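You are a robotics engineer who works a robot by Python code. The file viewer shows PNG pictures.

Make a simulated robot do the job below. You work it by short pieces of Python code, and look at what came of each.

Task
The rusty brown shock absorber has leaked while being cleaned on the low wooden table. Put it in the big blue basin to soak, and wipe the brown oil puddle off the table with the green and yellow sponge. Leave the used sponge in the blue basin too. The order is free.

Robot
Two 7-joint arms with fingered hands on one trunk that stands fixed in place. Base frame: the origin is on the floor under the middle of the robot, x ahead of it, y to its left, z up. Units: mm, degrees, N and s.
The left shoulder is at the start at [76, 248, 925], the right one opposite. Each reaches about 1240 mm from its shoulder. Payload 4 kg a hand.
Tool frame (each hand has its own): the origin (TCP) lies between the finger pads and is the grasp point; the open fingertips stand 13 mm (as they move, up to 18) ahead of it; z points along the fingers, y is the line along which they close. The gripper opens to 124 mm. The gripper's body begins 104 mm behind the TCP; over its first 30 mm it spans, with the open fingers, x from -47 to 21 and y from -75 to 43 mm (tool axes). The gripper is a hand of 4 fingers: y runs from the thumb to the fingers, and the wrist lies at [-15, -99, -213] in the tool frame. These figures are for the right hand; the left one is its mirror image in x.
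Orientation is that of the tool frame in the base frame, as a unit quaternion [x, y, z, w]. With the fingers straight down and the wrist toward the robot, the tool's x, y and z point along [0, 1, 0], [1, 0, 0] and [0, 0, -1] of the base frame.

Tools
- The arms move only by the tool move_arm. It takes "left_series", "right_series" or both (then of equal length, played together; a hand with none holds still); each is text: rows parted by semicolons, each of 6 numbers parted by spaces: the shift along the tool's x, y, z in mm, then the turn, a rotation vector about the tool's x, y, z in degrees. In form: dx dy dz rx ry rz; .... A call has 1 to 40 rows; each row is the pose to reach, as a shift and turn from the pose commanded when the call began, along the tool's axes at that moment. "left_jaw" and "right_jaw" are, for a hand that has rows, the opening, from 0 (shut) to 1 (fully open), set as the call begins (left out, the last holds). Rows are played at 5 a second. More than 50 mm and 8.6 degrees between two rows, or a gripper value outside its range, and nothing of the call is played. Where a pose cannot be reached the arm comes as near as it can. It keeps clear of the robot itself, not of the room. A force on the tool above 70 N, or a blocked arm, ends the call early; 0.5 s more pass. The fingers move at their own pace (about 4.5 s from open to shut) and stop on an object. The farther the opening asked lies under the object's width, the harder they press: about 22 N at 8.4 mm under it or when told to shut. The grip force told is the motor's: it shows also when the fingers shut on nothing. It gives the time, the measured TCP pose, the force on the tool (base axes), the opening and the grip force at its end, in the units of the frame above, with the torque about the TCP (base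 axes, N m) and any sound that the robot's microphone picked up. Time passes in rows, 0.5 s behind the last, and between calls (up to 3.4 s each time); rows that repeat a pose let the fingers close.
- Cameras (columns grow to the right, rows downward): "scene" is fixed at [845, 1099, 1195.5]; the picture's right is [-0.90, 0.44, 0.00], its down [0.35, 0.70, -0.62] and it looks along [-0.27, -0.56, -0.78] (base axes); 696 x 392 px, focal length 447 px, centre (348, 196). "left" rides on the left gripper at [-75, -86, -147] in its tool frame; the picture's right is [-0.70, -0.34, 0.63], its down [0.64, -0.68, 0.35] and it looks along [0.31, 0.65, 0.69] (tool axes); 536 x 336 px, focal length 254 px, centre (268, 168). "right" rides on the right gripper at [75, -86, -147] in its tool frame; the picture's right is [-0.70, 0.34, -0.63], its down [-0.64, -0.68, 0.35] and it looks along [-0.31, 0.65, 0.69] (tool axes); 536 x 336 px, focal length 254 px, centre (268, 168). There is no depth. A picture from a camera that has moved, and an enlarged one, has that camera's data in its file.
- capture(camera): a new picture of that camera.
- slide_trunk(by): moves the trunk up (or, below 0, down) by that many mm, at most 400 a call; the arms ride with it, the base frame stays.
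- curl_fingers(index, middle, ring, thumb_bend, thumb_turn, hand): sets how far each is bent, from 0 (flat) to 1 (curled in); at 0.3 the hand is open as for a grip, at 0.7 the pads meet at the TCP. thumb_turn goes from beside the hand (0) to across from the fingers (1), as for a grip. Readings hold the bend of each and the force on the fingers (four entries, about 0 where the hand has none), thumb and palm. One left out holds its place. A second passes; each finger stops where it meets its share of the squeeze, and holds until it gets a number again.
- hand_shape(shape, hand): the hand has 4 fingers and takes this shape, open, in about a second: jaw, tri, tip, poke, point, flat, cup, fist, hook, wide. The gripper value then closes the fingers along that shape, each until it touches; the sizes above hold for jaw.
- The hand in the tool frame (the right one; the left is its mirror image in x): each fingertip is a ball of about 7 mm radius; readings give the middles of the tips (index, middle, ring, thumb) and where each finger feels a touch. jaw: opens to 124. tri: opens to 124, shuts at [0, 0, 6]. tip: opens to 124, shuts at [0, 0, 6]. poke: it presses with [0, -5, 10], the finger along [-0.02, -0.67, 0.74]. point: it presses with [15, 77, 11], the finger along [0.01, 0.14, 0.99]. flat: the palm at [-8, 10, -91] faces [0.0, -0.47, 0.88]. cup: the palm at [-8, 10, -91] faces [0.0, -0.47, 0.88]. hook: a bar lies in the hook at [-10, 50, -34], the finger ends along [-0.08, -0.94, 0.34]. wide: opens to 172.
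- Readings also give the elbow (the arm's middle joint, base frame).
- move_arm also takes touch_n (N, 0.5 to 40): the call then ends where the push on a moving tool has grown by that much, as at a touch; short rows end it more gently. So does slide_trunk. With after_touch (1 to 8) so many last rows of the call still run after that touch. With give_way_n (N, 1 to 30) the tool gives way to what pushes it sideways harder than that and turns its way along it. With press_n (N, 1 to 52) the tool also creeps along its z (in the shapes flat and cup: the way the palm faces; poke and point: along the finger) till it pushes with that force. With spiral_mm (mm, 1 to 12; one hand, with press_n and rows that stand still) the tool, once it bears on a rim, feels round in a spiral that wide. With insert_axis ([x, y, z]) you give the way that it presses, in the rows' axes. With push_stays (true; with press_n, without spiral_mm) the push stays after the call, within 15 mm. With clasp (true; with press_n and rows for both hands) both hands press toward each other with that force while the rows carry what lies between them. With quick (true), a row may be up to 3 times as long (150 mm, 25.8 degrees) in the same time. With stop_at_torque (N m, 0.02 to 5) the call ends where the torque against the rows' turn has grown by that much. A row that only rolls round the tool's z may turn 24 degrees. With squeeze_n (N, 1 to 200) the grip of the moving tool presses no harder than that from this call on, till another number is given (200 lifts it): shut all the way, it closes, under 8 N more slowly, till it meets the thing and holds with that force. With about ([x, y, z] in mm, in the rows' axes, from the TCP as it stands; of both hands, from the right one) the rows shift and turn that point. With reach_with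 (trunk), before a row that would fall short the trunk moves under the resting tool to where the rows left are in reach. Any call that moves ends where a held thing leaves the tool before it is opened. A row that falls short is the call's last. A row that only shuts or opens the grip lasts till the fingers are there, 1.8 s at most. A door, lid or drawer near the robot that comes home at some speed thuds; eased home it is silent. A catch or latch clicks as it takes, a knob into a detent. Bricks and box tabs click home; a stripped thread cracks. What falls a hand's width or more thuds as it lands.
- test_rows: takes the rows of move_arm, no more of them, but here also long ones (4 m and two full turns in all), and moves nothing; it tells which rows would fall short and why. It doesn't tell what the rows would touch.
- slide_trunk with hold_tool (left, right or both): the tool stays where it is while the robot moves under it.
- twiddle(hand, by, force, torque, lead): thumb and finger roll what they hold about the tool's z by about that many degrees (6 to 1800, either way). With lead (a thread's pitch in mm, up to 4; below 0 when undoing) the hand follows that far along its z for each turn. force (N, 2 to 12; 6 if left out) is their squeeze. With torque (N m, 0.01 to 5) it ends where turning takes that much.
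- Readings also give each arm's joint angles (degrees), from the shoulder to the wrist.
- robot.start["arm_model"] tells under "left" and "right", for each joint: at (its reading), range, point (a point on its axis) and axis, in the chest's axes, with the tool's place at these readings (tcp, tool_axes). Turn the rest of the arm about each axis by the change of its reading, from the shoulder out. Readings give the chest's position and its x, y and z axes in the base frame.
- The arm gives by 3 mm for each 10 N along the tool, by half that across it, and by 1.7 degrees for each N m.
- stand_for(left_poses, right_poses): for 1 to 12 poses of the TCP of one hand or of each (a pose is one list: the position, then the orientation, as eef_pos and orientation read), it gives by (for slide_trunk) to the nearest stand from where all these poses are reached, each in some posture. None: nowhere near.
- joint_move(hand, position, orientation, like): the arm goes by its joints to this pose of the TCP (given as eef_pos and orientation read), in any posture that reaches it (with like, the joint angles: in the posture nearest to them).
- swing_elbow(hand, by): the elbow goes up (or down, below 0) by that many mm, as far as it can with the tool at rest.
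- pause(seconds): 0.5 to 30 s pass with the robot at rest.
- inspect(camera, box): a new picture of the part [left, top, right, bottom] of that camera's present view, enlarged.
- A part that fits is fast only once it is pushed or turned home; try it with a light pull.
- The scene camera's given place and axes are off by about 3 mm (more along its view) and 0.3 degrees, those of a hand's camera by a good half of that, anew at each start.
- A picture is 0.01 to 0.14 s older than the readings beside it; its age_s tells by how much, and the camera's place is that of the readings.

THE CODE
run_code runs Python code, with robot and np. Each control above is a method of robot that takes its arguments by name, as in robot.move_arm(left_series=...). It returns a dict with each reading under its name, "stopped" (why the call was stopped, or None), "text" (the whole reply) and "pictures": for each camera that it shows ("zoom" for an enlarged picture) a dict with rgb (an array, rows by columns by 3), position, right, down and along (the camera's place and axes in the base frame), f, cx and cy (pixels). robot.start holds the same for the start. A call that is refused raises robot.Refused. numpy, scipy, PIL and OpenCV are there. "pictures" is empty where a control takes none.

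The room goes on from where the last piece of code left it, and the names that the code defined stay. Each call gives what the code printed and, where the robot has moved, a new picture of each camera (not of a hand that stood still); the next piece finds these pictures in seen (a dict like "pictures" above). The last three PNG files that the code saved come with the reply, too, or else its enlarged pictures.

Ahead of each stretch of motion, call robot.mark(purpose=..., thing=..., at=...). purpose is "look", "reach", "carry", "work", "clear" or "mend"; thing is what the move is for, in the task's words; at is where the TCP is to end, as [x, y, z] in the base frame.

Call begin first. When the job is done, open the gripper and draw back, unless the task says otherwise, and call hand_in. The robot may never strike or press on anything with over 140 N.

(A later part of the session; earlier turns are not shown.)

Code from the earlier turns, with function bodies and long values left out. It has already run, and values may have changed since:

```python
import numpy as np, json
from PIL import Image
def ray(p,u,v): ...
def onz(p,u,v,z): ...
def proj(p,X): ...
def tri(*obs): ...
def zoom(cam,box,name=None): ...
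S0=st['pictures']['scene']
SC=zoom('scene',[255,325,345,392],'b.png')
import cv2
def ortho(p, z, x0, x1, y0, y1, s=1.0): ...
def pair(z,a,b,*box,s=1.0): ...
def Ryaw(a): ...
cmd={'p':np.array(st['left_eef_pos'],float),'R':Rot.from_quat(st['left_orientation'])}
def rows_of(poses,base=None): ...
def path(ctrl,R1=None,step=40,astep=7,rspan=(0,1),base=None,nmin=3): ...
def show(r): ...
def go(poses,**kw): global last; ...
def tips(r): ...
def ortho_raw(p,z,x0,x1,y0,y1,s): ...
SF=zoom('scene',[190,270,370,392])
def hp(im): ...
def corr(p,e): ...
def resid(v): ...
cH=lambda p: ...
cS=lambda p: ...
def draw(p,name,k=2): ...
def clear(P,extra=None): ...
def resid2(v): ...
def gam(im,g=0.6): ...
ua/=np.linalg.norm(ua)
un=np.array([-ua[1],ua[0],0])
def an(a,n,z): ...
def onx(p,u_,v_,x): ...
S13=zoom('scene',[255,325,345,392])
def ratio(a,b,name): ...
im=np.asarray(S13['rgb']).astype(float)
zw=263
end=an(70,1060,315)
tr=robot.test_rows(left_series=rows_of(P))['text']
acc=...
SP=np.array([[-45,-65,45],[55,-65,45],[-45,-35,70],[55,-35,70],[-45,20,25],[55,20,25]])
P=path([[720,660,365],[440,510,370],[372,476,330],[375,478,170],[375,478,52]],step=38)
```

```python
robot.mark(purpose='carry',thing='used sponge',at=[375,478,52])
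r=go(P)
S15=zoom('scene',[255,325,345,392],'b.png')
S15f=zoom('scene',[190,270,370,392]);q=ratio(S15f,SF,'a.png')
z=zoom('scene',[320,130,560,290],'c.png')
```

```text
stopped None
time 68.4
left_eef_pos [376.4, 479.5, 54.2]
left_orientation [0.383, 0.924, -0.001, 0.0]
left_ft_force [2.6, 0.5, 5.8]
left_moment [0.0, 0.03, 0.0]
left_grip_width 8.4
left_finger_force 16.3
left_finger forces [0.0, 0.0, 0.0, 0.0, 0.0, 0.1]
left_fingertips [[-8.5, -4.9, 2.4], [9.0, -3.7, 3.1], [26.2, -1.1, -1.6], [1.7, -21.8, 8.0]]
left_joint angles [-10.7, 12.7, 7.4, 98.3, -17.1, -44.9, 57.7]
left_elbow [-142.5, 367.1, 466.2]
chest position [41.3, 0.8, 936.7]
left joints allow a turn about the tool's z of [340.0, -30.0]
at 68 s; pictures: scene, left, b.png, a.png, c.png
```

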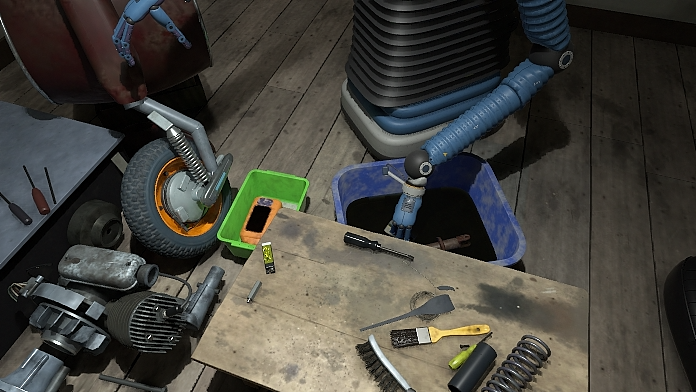

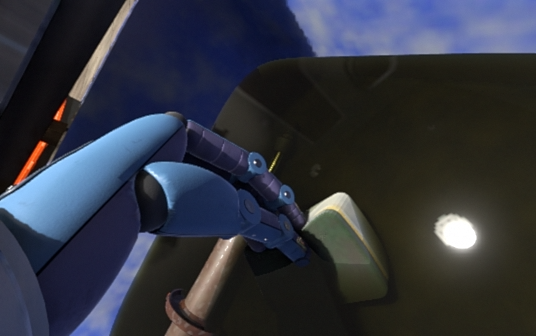

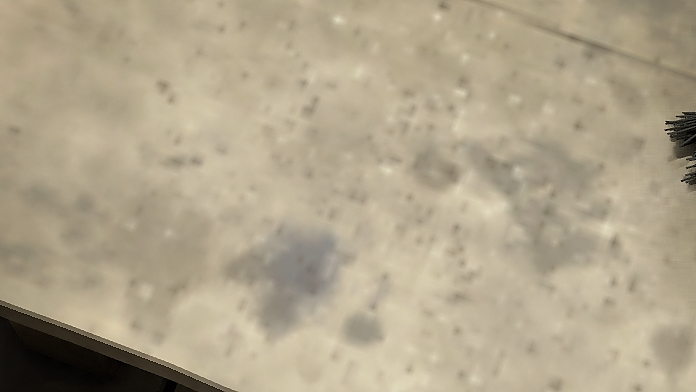

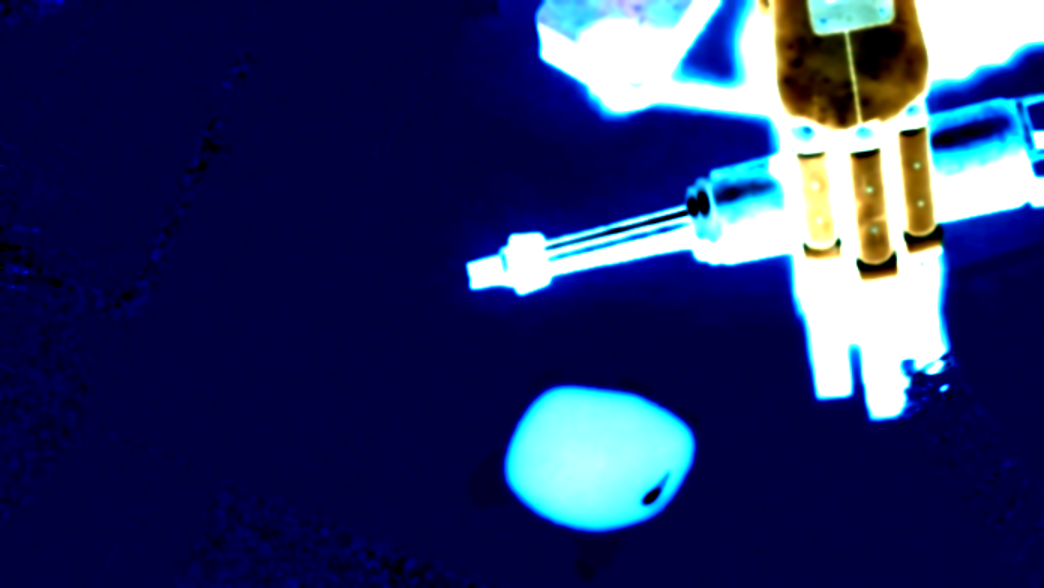

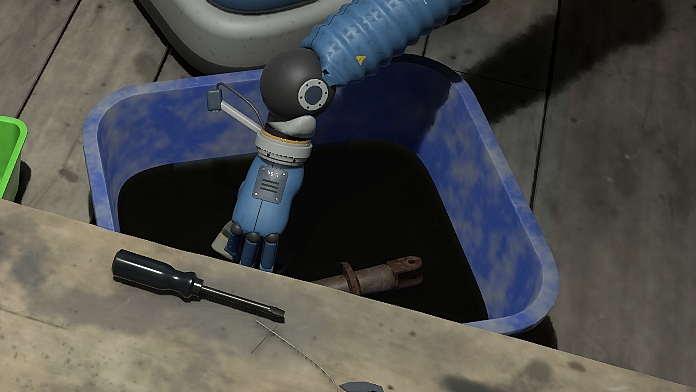

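```python
robot.mark(purpose='clear',thing='used sponge',at=[400,480,400])
r=go([(cmd['p'],cmd['R'])],left_jaw=0.45)
if not r['stopped'] and r['left_grip_width']>40:
    r=go(path([[375,478,230],[400,480,400]],step=42),left_jaw=1.0)
z=zoom('scene',[320,130,560,290],'a.png')
S16=robot.capture(camera='scene')['pictures']['scene']
a=np.asarray(S16['rgb']).astype(float);b=np.asarray(S0['rgb']).astype(float)
Image.fromarray(np.clip(np.abs(a*np.median(b[300:,480:580]/(a[300:,480:580]+.01))-b)*4,0,255).astype(np.uint8)).resize((1392,784)).save('b.png')
z=zoom('scene',[180,190,470,392],'c.png')
```

```text
stopped None
time 69.9
left_eef_pos [376.3, 479.6, 54.1]
left_orientation [0.383, 0.924, -0.001, 0.0]
left_ft_force [-0.3, 0.2, 0.2]
left_moment [-0.01, 0.01, 0.0]
left_grip_width 57.7
left_finger_force 0.0
left_finger forces [0.0, 0.0, 0.0, 0.0, 0.0, 0.0]
left_fingertips [[-8.0, 34.7, 5.4], [9.4, 34.0, 5.4], [25.4, 35.9, 0.0], [-0.9, -37.0, 7.7]]
left_joint angles [-10.7, 12.7, 7.4, 98.4, -17.1, -45.0, 57.6]
left_elbow [-142.5, 367.1, 466.2]
chest position [41.5, 1.1, 936.5]
left_mean force [0.92, 0.67, 2.04]
left joints allow a turn about the tool's z of [340.0, -30.0]
stopped None
time 72.8
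left_eef_pos [398.8, 479.4, 400.2]
left_orientation [0.383, 0.924, 0.0, 0.001]
left_ft_force [-0.2, -0.5, -0.5]
left_moment [-0.01, -0.01, -0.01]
left_grip_width 123.2
left_finger_force 0.1
left_finger forces [0.1, 0.1, 0.0, 0.0, 0.1, 0.0]
left_fingertips [[-7.3, 69.5, 5.2], [9.1, 68.6, 4.8], [26.7, 68.5, 0.2], [-0.5, -69.1, 1.8]]
left_joint angles [-13.5, 22.3, 16.3, 138.2, 0.2, -83.1, 48.9]
left_elbow [-151.3, 457.2, 501.7]
chest position [41.9, 1.7, 936.7]
left joints allow a turn about the tool's z of [350.0, -60.0]
at 73 s; pictures: scene, left, a.png, b.png, c.png
```

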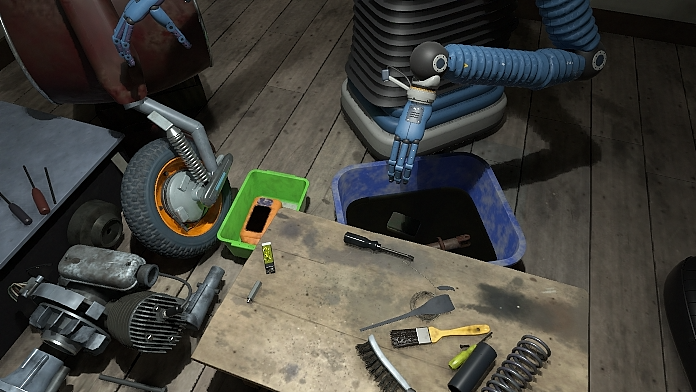

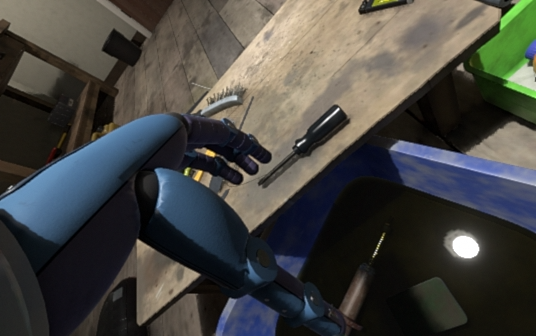

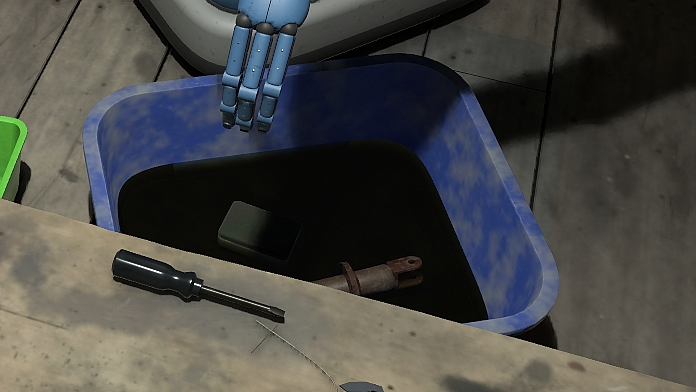

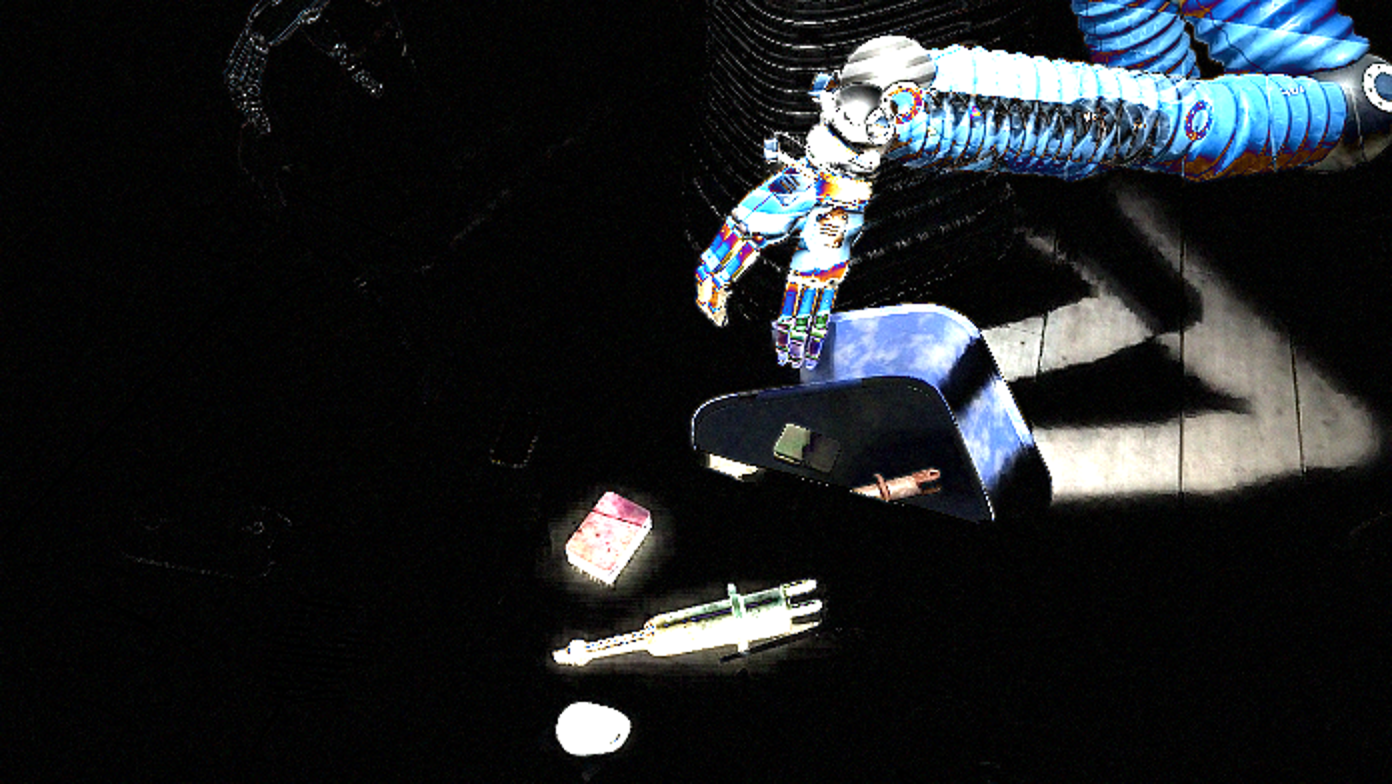

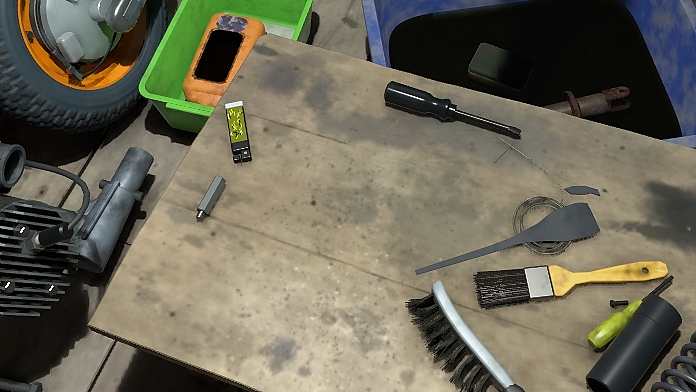

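Request:
hand_in()

```text
Handed in.
```

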